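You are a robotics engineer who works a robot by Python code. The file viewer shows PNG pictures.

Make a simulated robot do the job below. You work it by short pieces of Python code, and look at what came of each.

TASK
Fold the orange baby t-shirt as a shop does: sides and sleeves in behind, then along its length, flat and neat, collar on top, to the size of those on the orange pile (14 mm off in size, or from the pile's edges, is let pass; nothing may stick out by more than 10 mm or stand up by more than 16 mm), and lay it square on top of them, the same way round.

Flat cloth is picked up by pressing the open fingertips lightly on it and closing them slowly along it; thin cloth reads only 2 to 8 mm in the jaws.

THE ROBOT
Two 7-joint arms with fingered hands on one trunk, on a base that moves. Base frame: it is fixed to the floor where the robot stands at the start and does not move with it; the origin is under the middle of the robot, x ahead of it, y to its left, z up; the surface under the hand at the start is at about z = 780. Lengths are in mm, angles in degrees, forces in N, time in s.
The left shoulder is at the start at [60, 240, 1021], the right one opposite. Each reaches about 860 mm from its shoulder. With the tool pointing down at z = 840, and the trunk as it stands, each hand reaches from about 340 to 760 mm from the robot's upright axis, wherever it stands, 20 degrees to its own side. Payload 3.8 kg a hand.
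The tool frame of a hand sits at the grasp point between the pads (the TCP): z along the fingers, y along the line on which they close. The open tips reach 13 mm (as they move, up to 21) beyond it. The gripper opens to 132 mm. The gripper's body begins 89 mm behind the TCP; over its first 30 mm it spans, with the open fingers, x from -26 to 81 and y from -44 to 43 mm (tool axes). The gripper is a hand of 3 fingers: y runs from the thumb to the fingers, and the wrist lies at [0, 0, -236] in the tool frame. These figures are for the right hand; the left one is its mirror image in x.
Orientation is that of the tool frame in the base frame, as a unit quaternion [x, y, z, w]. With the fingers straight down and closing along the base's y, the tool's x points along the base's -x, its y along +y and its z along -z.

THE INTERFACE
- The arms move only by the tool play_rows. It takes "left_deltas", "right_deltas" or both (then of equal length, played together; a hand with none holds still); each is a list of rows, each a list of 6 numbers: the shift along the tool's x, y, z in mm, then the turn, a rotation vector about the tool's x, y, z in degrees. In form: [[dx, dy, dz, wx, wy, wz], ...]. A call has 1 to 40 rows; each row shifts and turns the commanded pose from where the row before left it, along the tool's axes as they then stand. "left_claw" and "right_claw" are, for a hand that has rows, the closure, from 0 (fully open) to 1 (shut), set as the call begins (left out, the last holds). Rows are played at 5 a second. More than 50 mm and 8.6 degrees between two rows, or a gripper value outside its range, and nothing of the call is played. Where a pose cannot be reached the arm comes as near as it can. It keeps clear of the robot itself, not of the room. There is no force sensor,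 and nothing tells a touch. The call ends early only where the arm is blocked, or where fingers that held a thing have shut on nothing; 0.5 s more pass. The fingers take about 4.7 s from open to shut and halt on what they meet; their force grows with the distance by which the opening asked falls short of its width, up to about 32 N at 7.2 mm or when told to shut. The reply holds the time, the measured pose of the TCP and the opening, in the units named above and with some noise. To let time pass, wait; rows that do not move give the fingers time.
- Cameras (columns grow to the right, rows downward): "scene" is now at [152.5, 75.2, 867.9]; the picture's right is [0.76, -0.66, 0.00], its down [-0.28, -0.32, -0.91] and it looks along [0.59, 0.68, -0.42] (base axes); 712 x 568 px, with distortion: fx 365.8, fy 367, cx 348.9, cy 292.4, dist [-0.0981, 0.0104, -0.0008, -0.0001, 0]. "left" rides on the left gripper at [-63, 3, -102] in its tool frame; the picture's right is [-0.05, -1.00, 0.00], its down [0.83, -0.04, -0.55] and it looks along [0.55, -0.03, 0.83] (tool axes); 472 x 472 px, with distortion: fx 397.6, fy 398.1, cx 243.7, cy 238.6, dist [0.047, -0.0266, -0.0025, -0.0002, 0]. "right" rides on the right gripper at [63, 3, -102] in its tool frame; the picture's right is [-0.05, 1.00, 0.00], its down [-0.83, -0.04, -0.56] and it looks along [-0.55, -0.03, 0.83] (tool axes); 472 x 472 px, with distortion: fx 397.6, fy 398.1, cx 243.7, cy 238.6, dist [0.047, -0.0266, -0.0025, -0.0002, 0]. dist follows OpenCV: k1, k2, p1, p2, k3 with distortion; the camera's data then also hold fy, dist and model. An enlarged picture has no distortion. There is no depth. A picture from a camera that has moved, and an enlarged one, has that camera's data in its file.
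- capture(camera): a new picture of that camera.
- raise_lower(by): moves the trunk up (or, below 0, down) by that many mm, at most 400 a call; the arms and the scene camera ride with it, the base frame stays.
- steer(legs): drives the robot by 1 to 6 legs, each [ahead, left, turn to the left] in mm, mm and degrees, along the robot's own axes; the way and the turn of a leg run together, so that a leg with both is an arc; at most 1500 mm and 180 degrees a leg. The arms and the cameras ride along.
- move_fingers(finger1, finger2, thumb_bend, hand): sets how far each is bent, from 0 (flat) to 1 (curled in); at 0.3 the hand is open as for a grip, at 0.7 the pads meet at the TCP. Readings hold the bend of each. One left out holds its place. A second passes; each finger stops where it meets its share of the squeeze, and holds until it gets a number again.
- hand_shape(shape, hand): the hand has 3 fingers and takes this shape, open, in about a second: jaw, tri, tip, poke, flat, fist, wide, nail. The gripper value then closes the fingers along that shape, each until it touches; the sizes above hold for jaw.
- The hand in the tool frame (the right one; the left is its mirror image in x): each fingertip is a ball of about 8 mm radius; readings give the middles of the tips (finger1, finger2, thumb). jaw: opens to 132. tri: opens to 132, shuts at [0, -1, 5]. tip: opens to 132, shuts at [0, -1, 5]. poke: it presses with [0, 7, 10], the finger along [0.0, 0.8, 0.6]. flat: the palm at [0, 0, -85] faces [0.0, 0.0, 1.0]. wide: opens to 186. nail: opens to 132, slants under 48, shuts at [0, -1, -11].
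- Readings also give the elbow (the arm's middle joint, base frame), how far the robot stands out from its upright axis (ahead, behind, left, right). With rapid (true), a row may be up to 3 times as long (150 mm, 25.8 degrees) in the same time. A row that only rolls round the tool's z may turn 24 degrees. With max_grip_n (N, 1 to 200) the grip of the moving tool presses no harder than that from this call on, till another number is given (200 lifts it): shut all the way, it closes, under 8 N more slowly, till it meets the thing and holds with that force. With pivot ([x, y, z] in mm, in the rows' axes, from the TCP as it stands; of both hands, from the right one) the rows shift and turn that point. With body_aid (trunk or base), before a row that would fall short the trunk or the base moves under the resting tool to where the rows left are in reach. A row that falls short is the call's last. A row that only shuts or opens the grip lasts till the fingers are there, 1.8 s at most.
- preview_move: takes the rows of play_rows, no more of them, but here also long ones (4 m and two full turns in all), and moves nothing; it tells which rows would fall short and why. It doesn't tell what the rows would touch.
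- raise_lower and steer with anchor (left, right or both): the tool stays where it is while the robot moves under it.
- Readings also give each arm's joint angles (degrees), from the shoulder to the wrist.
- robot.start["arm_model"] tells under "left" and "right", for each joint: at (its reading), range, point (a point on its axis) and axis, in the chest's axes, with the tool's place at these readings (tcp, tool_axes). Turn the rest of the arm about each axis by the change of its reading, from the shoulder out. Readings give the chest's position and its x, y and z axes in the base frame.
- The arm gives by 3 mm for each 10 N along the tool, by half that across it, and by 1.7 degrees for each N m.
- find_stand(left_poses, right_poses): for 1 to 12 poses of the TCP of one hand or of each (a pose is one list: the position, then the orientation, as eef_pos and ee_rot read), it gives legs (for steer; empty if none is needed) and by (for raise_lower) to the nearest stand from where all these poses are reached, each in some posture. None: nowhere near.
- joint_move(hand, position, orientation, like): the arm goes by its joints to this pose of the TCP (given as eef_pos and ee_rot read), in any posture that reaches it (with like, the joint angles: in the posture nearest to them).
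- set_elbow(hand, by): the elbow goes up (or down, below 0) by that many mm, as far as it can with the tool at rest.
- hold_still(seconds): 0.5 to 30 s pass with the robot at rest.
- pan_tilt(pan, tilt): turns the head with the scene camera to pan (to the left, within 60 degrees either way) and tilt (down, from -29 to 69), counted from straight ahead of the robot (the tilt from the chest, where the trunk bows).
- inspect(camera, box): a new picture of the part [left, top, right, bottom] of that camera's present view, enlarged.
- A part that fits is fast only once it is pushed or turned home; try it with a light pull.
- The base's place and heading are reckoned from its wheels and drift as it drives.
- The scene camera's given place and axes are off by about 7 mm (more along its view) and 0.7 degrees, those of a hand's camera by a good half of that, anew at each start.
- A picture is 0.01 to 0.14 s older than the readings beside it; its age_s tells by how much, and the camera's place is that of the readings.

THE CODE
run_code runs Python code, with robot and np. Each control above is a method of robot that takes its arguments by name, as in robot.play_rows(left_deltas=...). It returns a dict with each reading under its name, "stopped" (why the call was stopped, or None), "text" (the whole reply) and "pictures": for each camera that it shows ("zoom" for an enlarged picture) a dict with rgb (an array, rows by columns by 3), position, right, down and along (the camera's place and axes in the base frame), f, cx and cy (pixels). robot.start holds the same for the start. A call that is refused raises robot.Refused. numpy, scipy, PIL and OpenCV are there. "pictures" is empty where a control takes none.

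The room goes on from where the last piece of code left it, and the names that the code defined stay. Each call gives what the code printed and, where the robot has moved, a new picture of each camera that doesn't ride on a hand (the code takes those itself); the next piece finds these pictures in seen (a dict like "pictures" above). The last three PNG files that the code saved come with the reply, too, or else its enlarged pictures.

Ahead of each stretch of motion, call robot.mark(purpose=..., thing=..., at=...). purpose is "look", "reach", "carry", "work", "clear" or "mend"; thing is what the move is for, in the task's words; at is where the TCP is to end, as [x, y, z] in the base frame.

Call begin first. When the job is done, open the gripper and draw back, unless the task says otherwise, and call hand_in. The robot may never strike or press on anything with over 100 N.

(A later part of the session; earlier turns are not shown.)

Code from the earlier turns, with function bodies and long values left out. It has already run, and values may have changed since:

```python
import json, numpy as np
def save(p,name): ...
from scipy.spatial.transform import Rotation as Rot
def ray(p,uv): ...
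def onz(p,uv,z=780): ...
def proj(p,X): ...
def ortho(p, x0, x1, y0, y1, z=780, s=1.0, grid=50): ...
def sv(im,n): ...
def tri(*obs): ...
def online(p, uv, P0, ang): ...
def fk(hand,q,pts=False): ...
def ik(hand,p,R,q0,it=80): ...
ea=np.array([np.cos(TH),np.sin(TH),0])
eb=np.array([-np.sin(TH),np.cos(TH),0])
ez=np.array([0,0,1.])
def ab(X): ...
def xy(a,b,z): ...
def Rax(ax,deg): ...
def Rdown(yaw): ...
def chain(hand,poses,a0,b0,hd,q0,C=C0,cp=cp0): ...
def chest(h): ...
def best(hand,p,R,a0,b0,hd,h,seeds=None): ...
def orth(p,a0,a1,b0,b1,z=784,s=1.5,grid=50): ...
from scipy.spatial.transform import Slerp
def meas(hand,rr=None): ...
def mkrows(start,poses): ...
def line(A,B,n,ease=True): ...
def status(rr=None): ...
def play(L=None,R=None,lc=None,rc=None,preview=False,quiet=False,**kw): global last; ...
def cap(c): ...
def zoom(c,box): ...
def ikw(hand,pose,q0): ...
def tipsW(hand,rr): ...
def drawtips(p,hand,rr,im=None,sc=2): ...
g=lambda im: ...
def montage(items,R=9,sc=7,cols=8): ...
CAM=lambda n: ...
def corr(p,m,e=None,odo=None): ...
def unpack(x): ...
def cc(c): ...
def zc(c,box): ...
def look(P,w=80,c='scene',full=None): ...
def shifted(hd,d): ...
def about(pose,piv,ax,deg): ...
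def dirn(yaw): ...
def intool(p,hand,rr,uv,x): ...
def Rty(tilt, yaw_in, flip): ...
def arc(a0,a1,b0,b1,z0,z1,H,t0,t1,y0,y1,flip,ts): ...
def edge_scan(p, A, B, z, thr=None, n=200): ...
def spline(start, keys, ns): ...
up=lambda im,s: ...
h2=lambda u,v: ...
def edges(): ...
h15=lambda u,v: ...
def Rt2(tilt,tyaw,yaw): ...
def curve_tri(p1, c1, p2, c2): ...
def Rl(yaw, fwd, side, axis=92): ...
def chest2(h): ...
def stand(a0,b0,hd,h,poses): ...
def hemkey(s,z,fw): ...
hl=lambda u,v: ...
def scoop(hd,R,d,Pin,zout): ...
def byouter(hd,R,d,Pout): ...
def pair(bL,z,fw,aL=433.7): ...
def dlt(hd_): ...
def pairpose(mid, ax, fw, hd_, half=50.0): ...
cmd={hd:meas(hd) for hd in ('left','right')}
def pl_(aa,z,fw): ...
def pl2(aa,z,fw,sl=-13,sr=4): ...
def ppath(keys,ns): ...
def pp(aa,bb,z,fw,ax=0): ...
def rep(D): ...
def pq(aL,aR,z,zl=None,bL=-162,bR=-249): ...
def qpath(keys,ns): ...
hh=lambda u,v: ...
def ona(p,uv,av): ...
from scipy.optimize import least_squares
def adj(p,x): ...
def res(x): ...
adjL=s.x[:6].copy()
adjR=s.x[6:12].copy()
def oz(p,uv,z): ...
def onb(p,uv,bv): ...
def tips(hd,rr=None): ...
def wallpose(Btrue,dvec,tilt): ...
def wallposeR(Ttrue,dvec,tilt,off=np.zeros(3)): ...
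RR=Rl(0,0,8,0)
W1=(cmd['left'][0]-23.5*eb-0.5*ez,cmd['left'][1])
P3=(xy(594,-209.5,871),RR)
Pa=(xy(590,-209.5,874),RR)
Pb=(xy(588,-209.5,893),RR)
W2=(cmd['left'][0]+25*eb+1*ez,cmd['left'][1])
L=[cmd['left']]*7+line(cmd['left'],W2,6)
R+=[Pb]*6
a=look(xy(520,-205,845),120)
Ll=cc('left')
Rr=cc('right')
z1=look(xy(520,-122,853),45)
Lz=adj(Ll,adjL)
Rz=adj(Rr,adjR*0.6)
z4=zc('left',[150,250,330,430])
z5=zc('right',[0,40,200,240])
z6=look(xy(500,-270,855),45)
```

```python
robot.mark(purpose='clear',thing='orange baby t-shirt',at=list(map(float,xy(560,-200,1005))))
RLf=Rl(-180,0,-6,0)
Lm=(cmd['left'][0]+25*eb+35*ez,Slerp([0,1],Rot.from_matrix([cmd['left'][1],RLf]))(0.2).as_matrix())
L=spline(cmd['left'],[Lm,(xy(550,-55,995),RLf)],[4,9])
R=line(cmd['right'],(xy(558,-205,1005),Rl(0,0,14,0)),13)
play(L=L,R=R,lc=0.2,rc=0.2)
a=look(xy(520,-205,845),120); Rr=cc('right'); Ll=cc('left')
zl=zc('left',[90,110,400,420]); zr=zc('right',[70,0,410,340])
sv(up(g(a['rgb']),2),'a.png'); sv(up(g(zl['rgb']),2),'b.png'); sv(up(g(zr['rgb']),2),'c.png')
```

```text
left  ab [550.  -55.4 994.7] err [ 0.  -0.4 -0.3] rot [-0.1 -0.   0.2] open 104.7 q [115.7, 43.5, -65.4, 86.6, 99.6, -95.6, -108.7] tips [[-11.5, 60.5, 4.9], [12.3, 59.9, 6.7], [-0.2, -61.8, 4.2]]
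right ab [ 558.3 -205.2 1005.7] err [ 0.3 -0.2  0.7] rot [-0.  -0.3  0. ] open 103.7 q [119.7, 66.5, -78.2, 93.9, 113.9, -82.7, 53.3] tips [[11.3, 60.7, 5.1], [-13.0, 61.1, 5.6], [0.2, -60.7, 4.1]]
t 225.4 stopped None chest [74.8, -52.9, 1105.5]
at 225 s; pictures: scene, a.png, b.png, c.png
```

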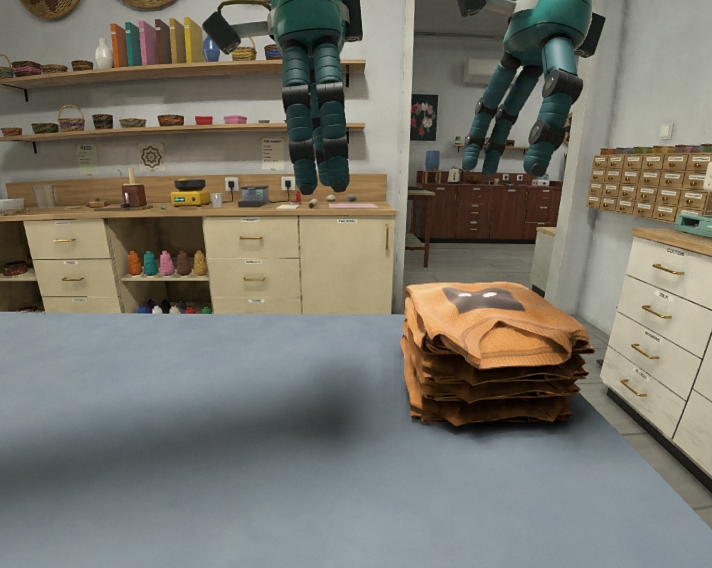

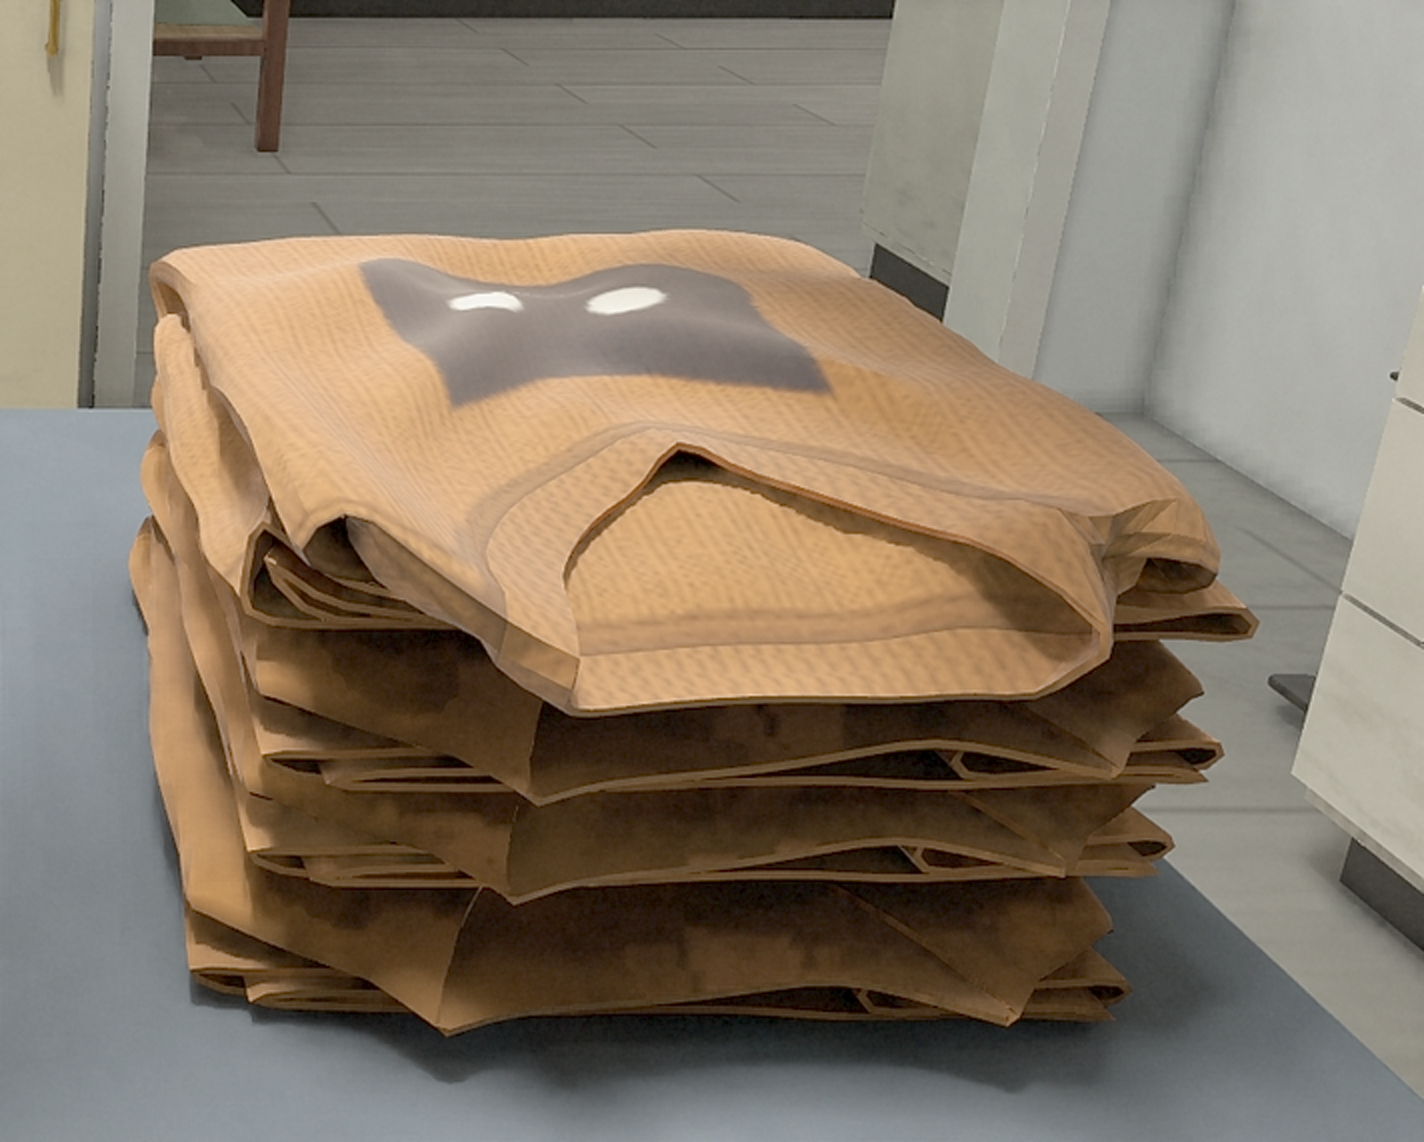

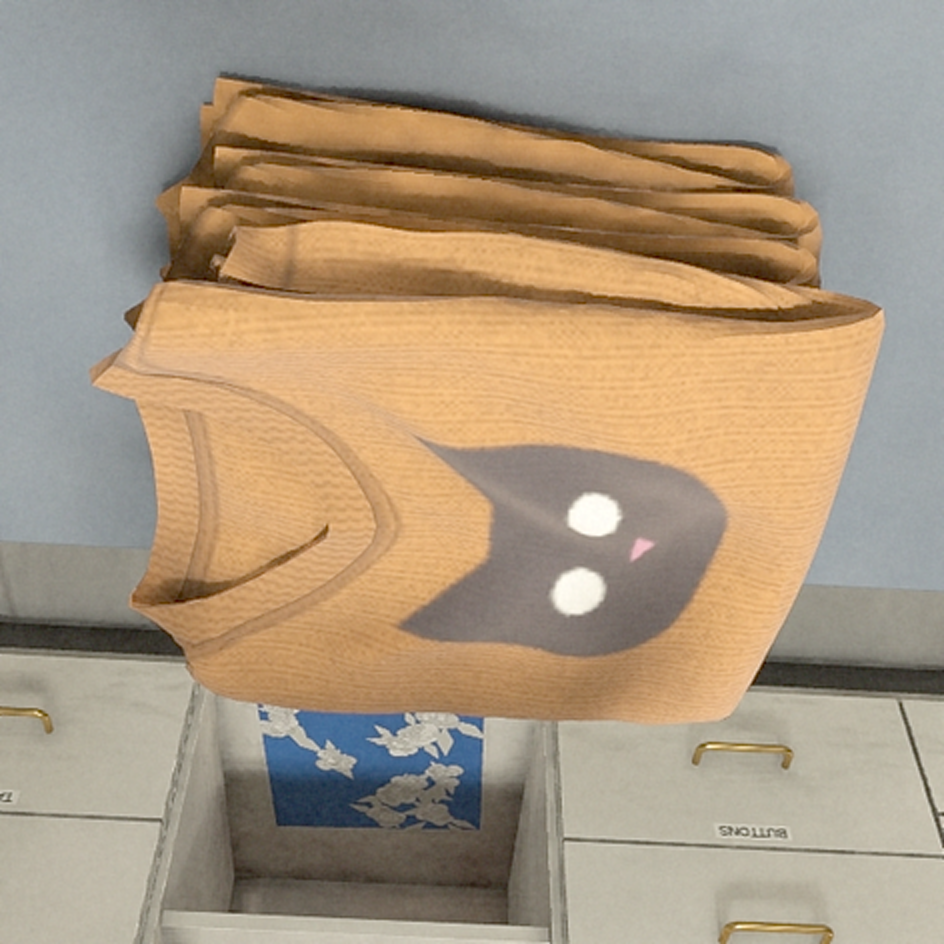

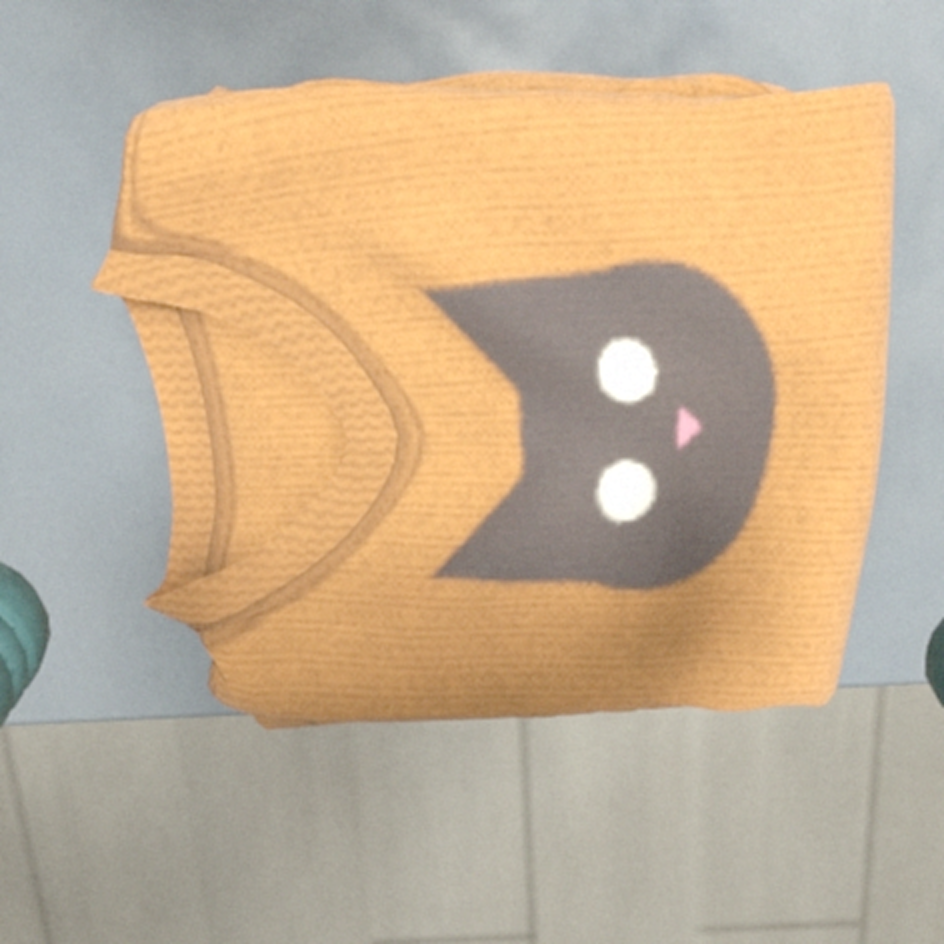

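```python
D={
'neckL':[(a,hh(575,708)),(zl,hh(91,377)),(zr,hh(94,289))],
'neckR':[(a,hh(1104,648)),(zl,hh(131,603)),(zr,hh(145,603))],
'earL':[(a,hh(452,406)),(zl,hh(411,433)),(zr,hh(423,290))],
'earR':[(a,hh(834,393)),(zl,hh(398,628)),(zr,hh(434,577))],
'eyeL':[(a,hh(486,301)),(zl,hh(594,514)),(zr,hh(627,370))],
'eyeR':[(a,hh(626,300)),(zl,hh(579,591)),(zr,hh(626,490))],
'nose':[(zl,hh(641,548)),(zr,hh(686,428))],
'peak':[(a,hh(680,445)),(zl,hh(327,527))],
'farL':[(a,hh(152,265)),(zl,hh(884,311)),(zr,hh(888,85))],
'shL':[(a,hh(346,514)),(zr,hh(135,120))],
'shR':[(a,hh(1178,500)),(zl,hh(192,674))],
'hemR':[(a,hh(1256,625)),(zr,hh(267,729))],
'PbhemL':[(a,hh(190,969)),(zl,hh(217,77))],
'PhemL':[(a,hh(262,755)),(zl,hh(184,186))],
'P2hemL':[(a,hh(248,855)),(zl,hh(215,147))],
}
T={k:ab(tri(*v)[0]) for k,v in D.items()}; names=list(D)
ref={'PbhemL':xy(489.3,-123,786.1),'P2hemL':xy(491.8,-131.8,805.9)}
def res(x):
    cams={id(a):a,id(zl):adj(zl,x[:6]),id(zr):adj(zr,x[6:12])}
    r=[]
    for i,n in enumerate(names):
        P=x[12+3*i:15+3*i]
        for p,uv in D[n]: r+=list((proj(cams[id(p)],P)[0]-np.array(uv))/(2 if n in('shL','farL','shR','neckR') else 0.7))
        if n in ref: r+=list((P-ref[n])/0.7)
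    r+=list((x[:3]-adjL[:3])/3)+list((x[3:6]-adjL[3:])/0.5)+list((x[6:9]-adjR[:3])/3)+list((x[9:12]-adjR[3:])/0.5)
    return np.array(r)
s=least_squares(res,np.r_[adjL,adjR,np.concatenate([xy(*T[n]) for n in names])]); print('rms',np.sqrt(np.mean(s.fun**2)))
for i,n in enumerate(names): print(f'{n:8s}',ab(s.x[12+3*i:15+3*i]))
zl2=adj(zl,s.x[:6]); zr2=adj(zr,s.x[6:12])
print('left edge',[oz(zr2,uv,z) for uv,z in [((150,105),862),((218,88),850),((330,79),849),((420,82),849),((500,72),849),((620,79),849),((710,73),849),((880,84),856)]])
print('top left edge',[oz(zr2,uv,861) for uv in [(250,88),(400,85),(500,92),(620,96),(750,96)]])
print('far edge',[oz(zr2,uv,856) for uv in [(892,100),(891,250),(886,400),(866,550),(836,690)]])
print('right edge',[oz(zr2,uv,858) for uv in [(212,690),(255,716),(400,720),(520,717),(650,709),(820,705)]])
print('pile far-left folds',[oz(zl2,uv,z) for uv,z in [((792,175),793),((819,220),813),((821,272),832)]])
print('pile left edge (top shirt)',[oz(zl2,uv,827) for uv in [(184,186),(400,211),(600,229),(770,238)]])
sv(g(orth(zr2,440,670,-310,-100,z=855,s=4,grid=10)),'a.png')
```

```text
rms 0.8529429633653751
neckL    [ 465.6 -170.1  847.9]
neckR    [ 467.8 -244.4  855.5]
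earL     [ 542.8 -174.1  862. ]
earR     [ 540.7 -239.6  865.2]
eyeL     [ 587.4 -193.7  866.3]
eyeR     [ 586.7 -220.8  866.7]
nose     [ 601.1 -207.7  863.8]
peak     [ 522.3 -205.4  863.2]
farL     [ 646.1 -138.1  855. ]
shL      [ 485.5 -139.6  868.4]
shR      [ 484.5 -261.9  869.7]
hemR     [ 491.9 -284.5  846. ]
PbhemL   [ 489.5 -123.   785.8]
PhemL    [ 487.7 -131.5  826.4]
P2hemL   [ 491.6 -131.7  805.9]
left edge [array([ 488.2, -134.3,  862. ]), array([ 500.5, -130.2,  850. ]), array([ 525. , -129.6,  849. ]), array([ 544.7, -131.3,  849. ]), array([ 562.4, -130.3,  849. ]), array([ 588.6, -133.1,  849. ]), array([ 608.4, -133. ,  849. ]), array([ 643.5, -138. ,  856. ])]
top left edge [array([ 509.4, -132.1,  861. ]), array([ 541. , -133.3,  861. ]), array([ 561.9, -135.7,  861. ]), array([ 587.1, -137.9,  861. ]), array([ 614.6, -139.4,  861. ])]
far edge [array([ 646.3, -141.3,  856. ]), array([ 648.2, -171.8,  856. ]), array([ 649.3, -204.9,  856. ]), array([ 646.9, -241. ,  856. ]), array([ 641.4, -277.8,  856. ])]
right edge [array([ 481.9, -268. ,  858. ]), array([ 492. , -275.8,  858. ]), array([ 529.1, -279. ,  858. ]), array([ 560. , -279.9,  858. ]), array([ 593.4, -279.5,  858. ]), array([ 636.9, -280.9,  858. ])]
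pile far-left folds [array([ 639.3, -139.5,  793. ]), array([ 642.2, -140.8,  813. ]), array([ 639.1, -143.9,  832. ])]
pile left edge (top shirt) [array([ 487.8, -130.8,  827. ]), array([ 538., -135.,  827.]), array([ 585.6, -137.6,  827. ]), array([ 626.6, -138.1,  827. ])]
at 225 s; pictures: a.png
```

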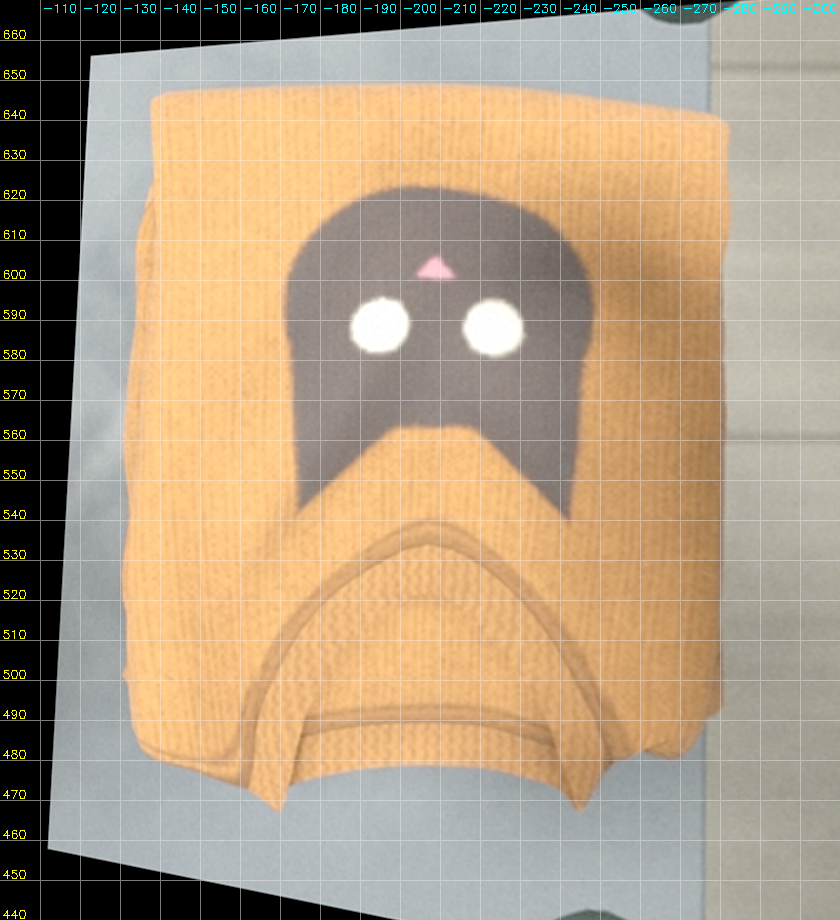

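```python
for uv in [(330,234),(500,239),(690,229),(790,240),(390,259),(660,264)]:
    print(uv,*[np.round(ona(a,hh(*uv),av),1) for av in (600,615,625,635)])
import cv2
zs=np.arange(845,885,1.0); sc=[]
def hp(im):
    f=cv2.cvtColor(np.ascontiguousarray(im).astype(np.uint8),cv2.COLOR_RGB2GRAY).astype(np.float32)
    return cv2.GaussianBlur(f,(0,0),0.8)-cv2.GaussianBlur(f,(0,0),3.0)
A_,B_=np.meshgrid(np.arange(655,460,-0.5),np.arange(-125,-290,-0.5),indexing='ij')
def samp(p,z):
    P=A_.reshape(-1,1)*ea+B_.reshape(-1,1)*eb+z*ez+xy(0,0,0)
    uv=proj(p,P).astype(np.float32); return cv2.remap(p['rgb'],uv[:,0].reshape(A_.shape),uv[:,1].reshape(A_.shape),cv2.INTER_LINEAR)
for z in zs:
    u,v=hp(samp(zl2,z)),hp(samp(zr2,z)); bl=lambda x:cv2.GaussianBlur(x,(0,0),9)
    sc.append(bl(u*v)/np.sqrt(bl(u*u)*bl(v*v)+1e-6))
sc=np.array(sc); Z=zs[sc.argmax(0)]; C=sc.max(0)
print('    ',*[f'{b:5.0f}' for b in B_[0,30:310:24]])
for i in range(30,360,24): print(f'{A_[i,0]:4.0f}',*[f'{Z[i,j]:5.0f}' if C[i,j]>0.45 else '    .' for j in range(30,310,24)])
```

```text
(330, 234) [ 600.  -165.3  876.1] [ 615.  -169.2  871.5] [ 625.  -171.9  868.5] [ 635.  -174.5  865.4]
(500, 239) [ 600.  -199.5  875. ] [ 615.  -204.8  870.4] [ 625.  -208.3  867.3] [ 635.  -211.8  864.2]
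(690, 229) [ 600.  -237.4  877. ] [ 615.  -244.2  872.5] [ 625.  -248.7  869.4] [ 635.  -253.2  866.4]
(790, 240) [ 600.  -257.8  874.7] [ 615.  -265.4  870. ] [ 625.  -270.5  866.9] [ 635.  -275.6  863.8]
(390, 259) [ 600.  -177.7  870.9] [ 615.  -182.2  866.1] [ 625.  -185.2  862.9] [ 635.  -188.1  859.7]
(660, 264) [ 600.  -232.3  869.7] [ 615.  -238.9  864.8] [ 625.  -243.3  861.6] [ 635.  -247.7  858.4]
      -140  -152  -164  -176  -188  -200  -212  -224  -236  -248  -260  -272
 640     .   864   865   865     .     .     .     .   860   858   859     .
 628     .     .   865   866   866   861   860   862     .     .     .     .
 616     .   865     .   868   867   863   860   862   867     .     .     .
 604   858     .   871   870   867   864   863   867   868   868     .   867
 592   863     .   870     .   867   867   866   868   869   869     .   867
 580     .   870     .   866   867   867   866   869   869   869     .   867
 568     .     .   866   865     .   860   860   860   868   868     .     .
 556     .     .   866   866   860   860   859   861   869   869     .     .
 544   865     .     .   862   860   860   859     .   863     .     .     .
 532     .     .     .     .   857   859   861   860     .     .   869     .
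 520   867     .     .   856   856     .     .   860   861     .     .     .
 508   866     .   857   855     .     .     .     .   861   863     .     .
 496     .     .     .     .   849   859   851   848     .     .     .     .
 484     .     .     .     .   847   847   847   848   860     .     .     .
at 225 s; pictures: none, as the robot has not moved
```

```python
a_prev=a
last=robot.hold_still(seconds=4)
a=look(xy(520,-205,845),120); Rr=cc('right')
sv(np.hstack([g(a_prev['rgb']),g(a['rgb'])]),'a.png'); sv(up(g(Rr['rgb']),1.5),'b.png')
f=lambda im:cv2.cvtColor(np.ascontiguousarray(im).astype(np.uint8),cv2.COLOR_RGB2GRAY)
fl=cv2.calcOpticalFlowFarneback(f(a_prev['rgb']),f(a['rgb']),None,0.5,3,21,3,5,1.2,0)
m=np.linalg.norm(fl[130:350,90:600],axis=2); print('shift px median/99%',np.median(m),np.percentile(m,99)); print(last['left_opening'],last['right_opening'],last['t'])
```

```text
shift px median/99% 0.13250771 0.36182228
104.7 103.7 229.4
at 229 s; pictures: scene, a.png, b.png
```

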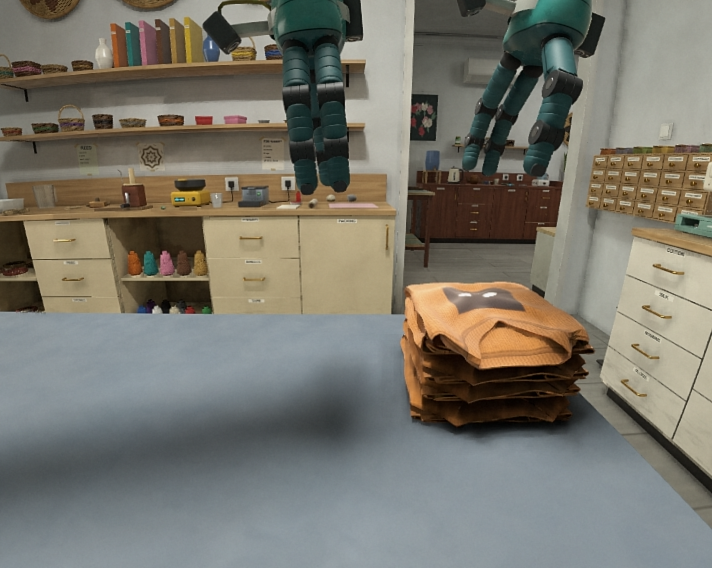

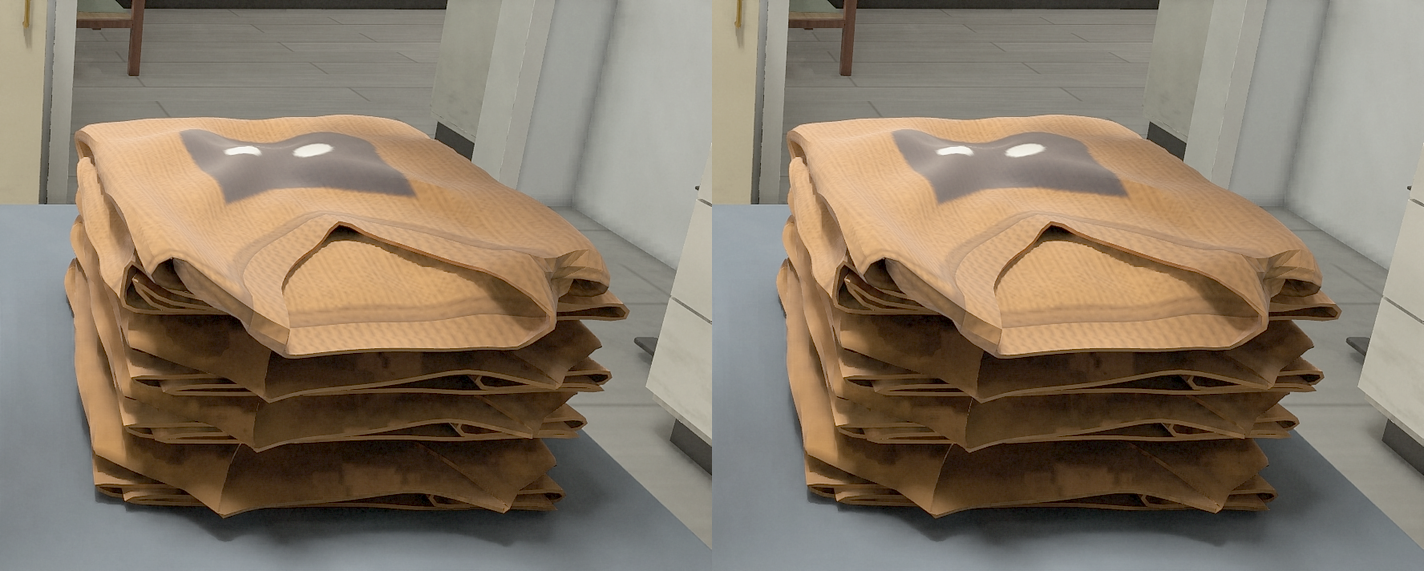

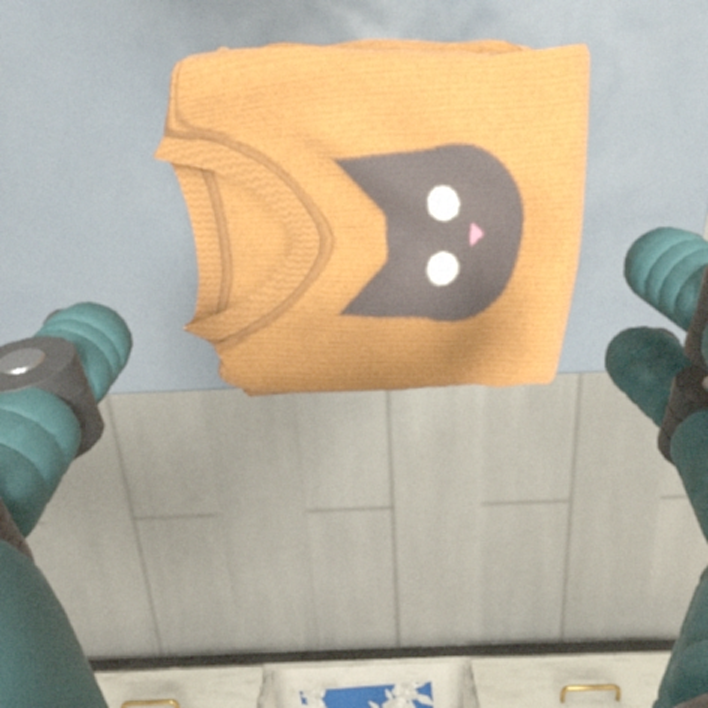

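Request:
hand_in()

```text
Handed in.
```

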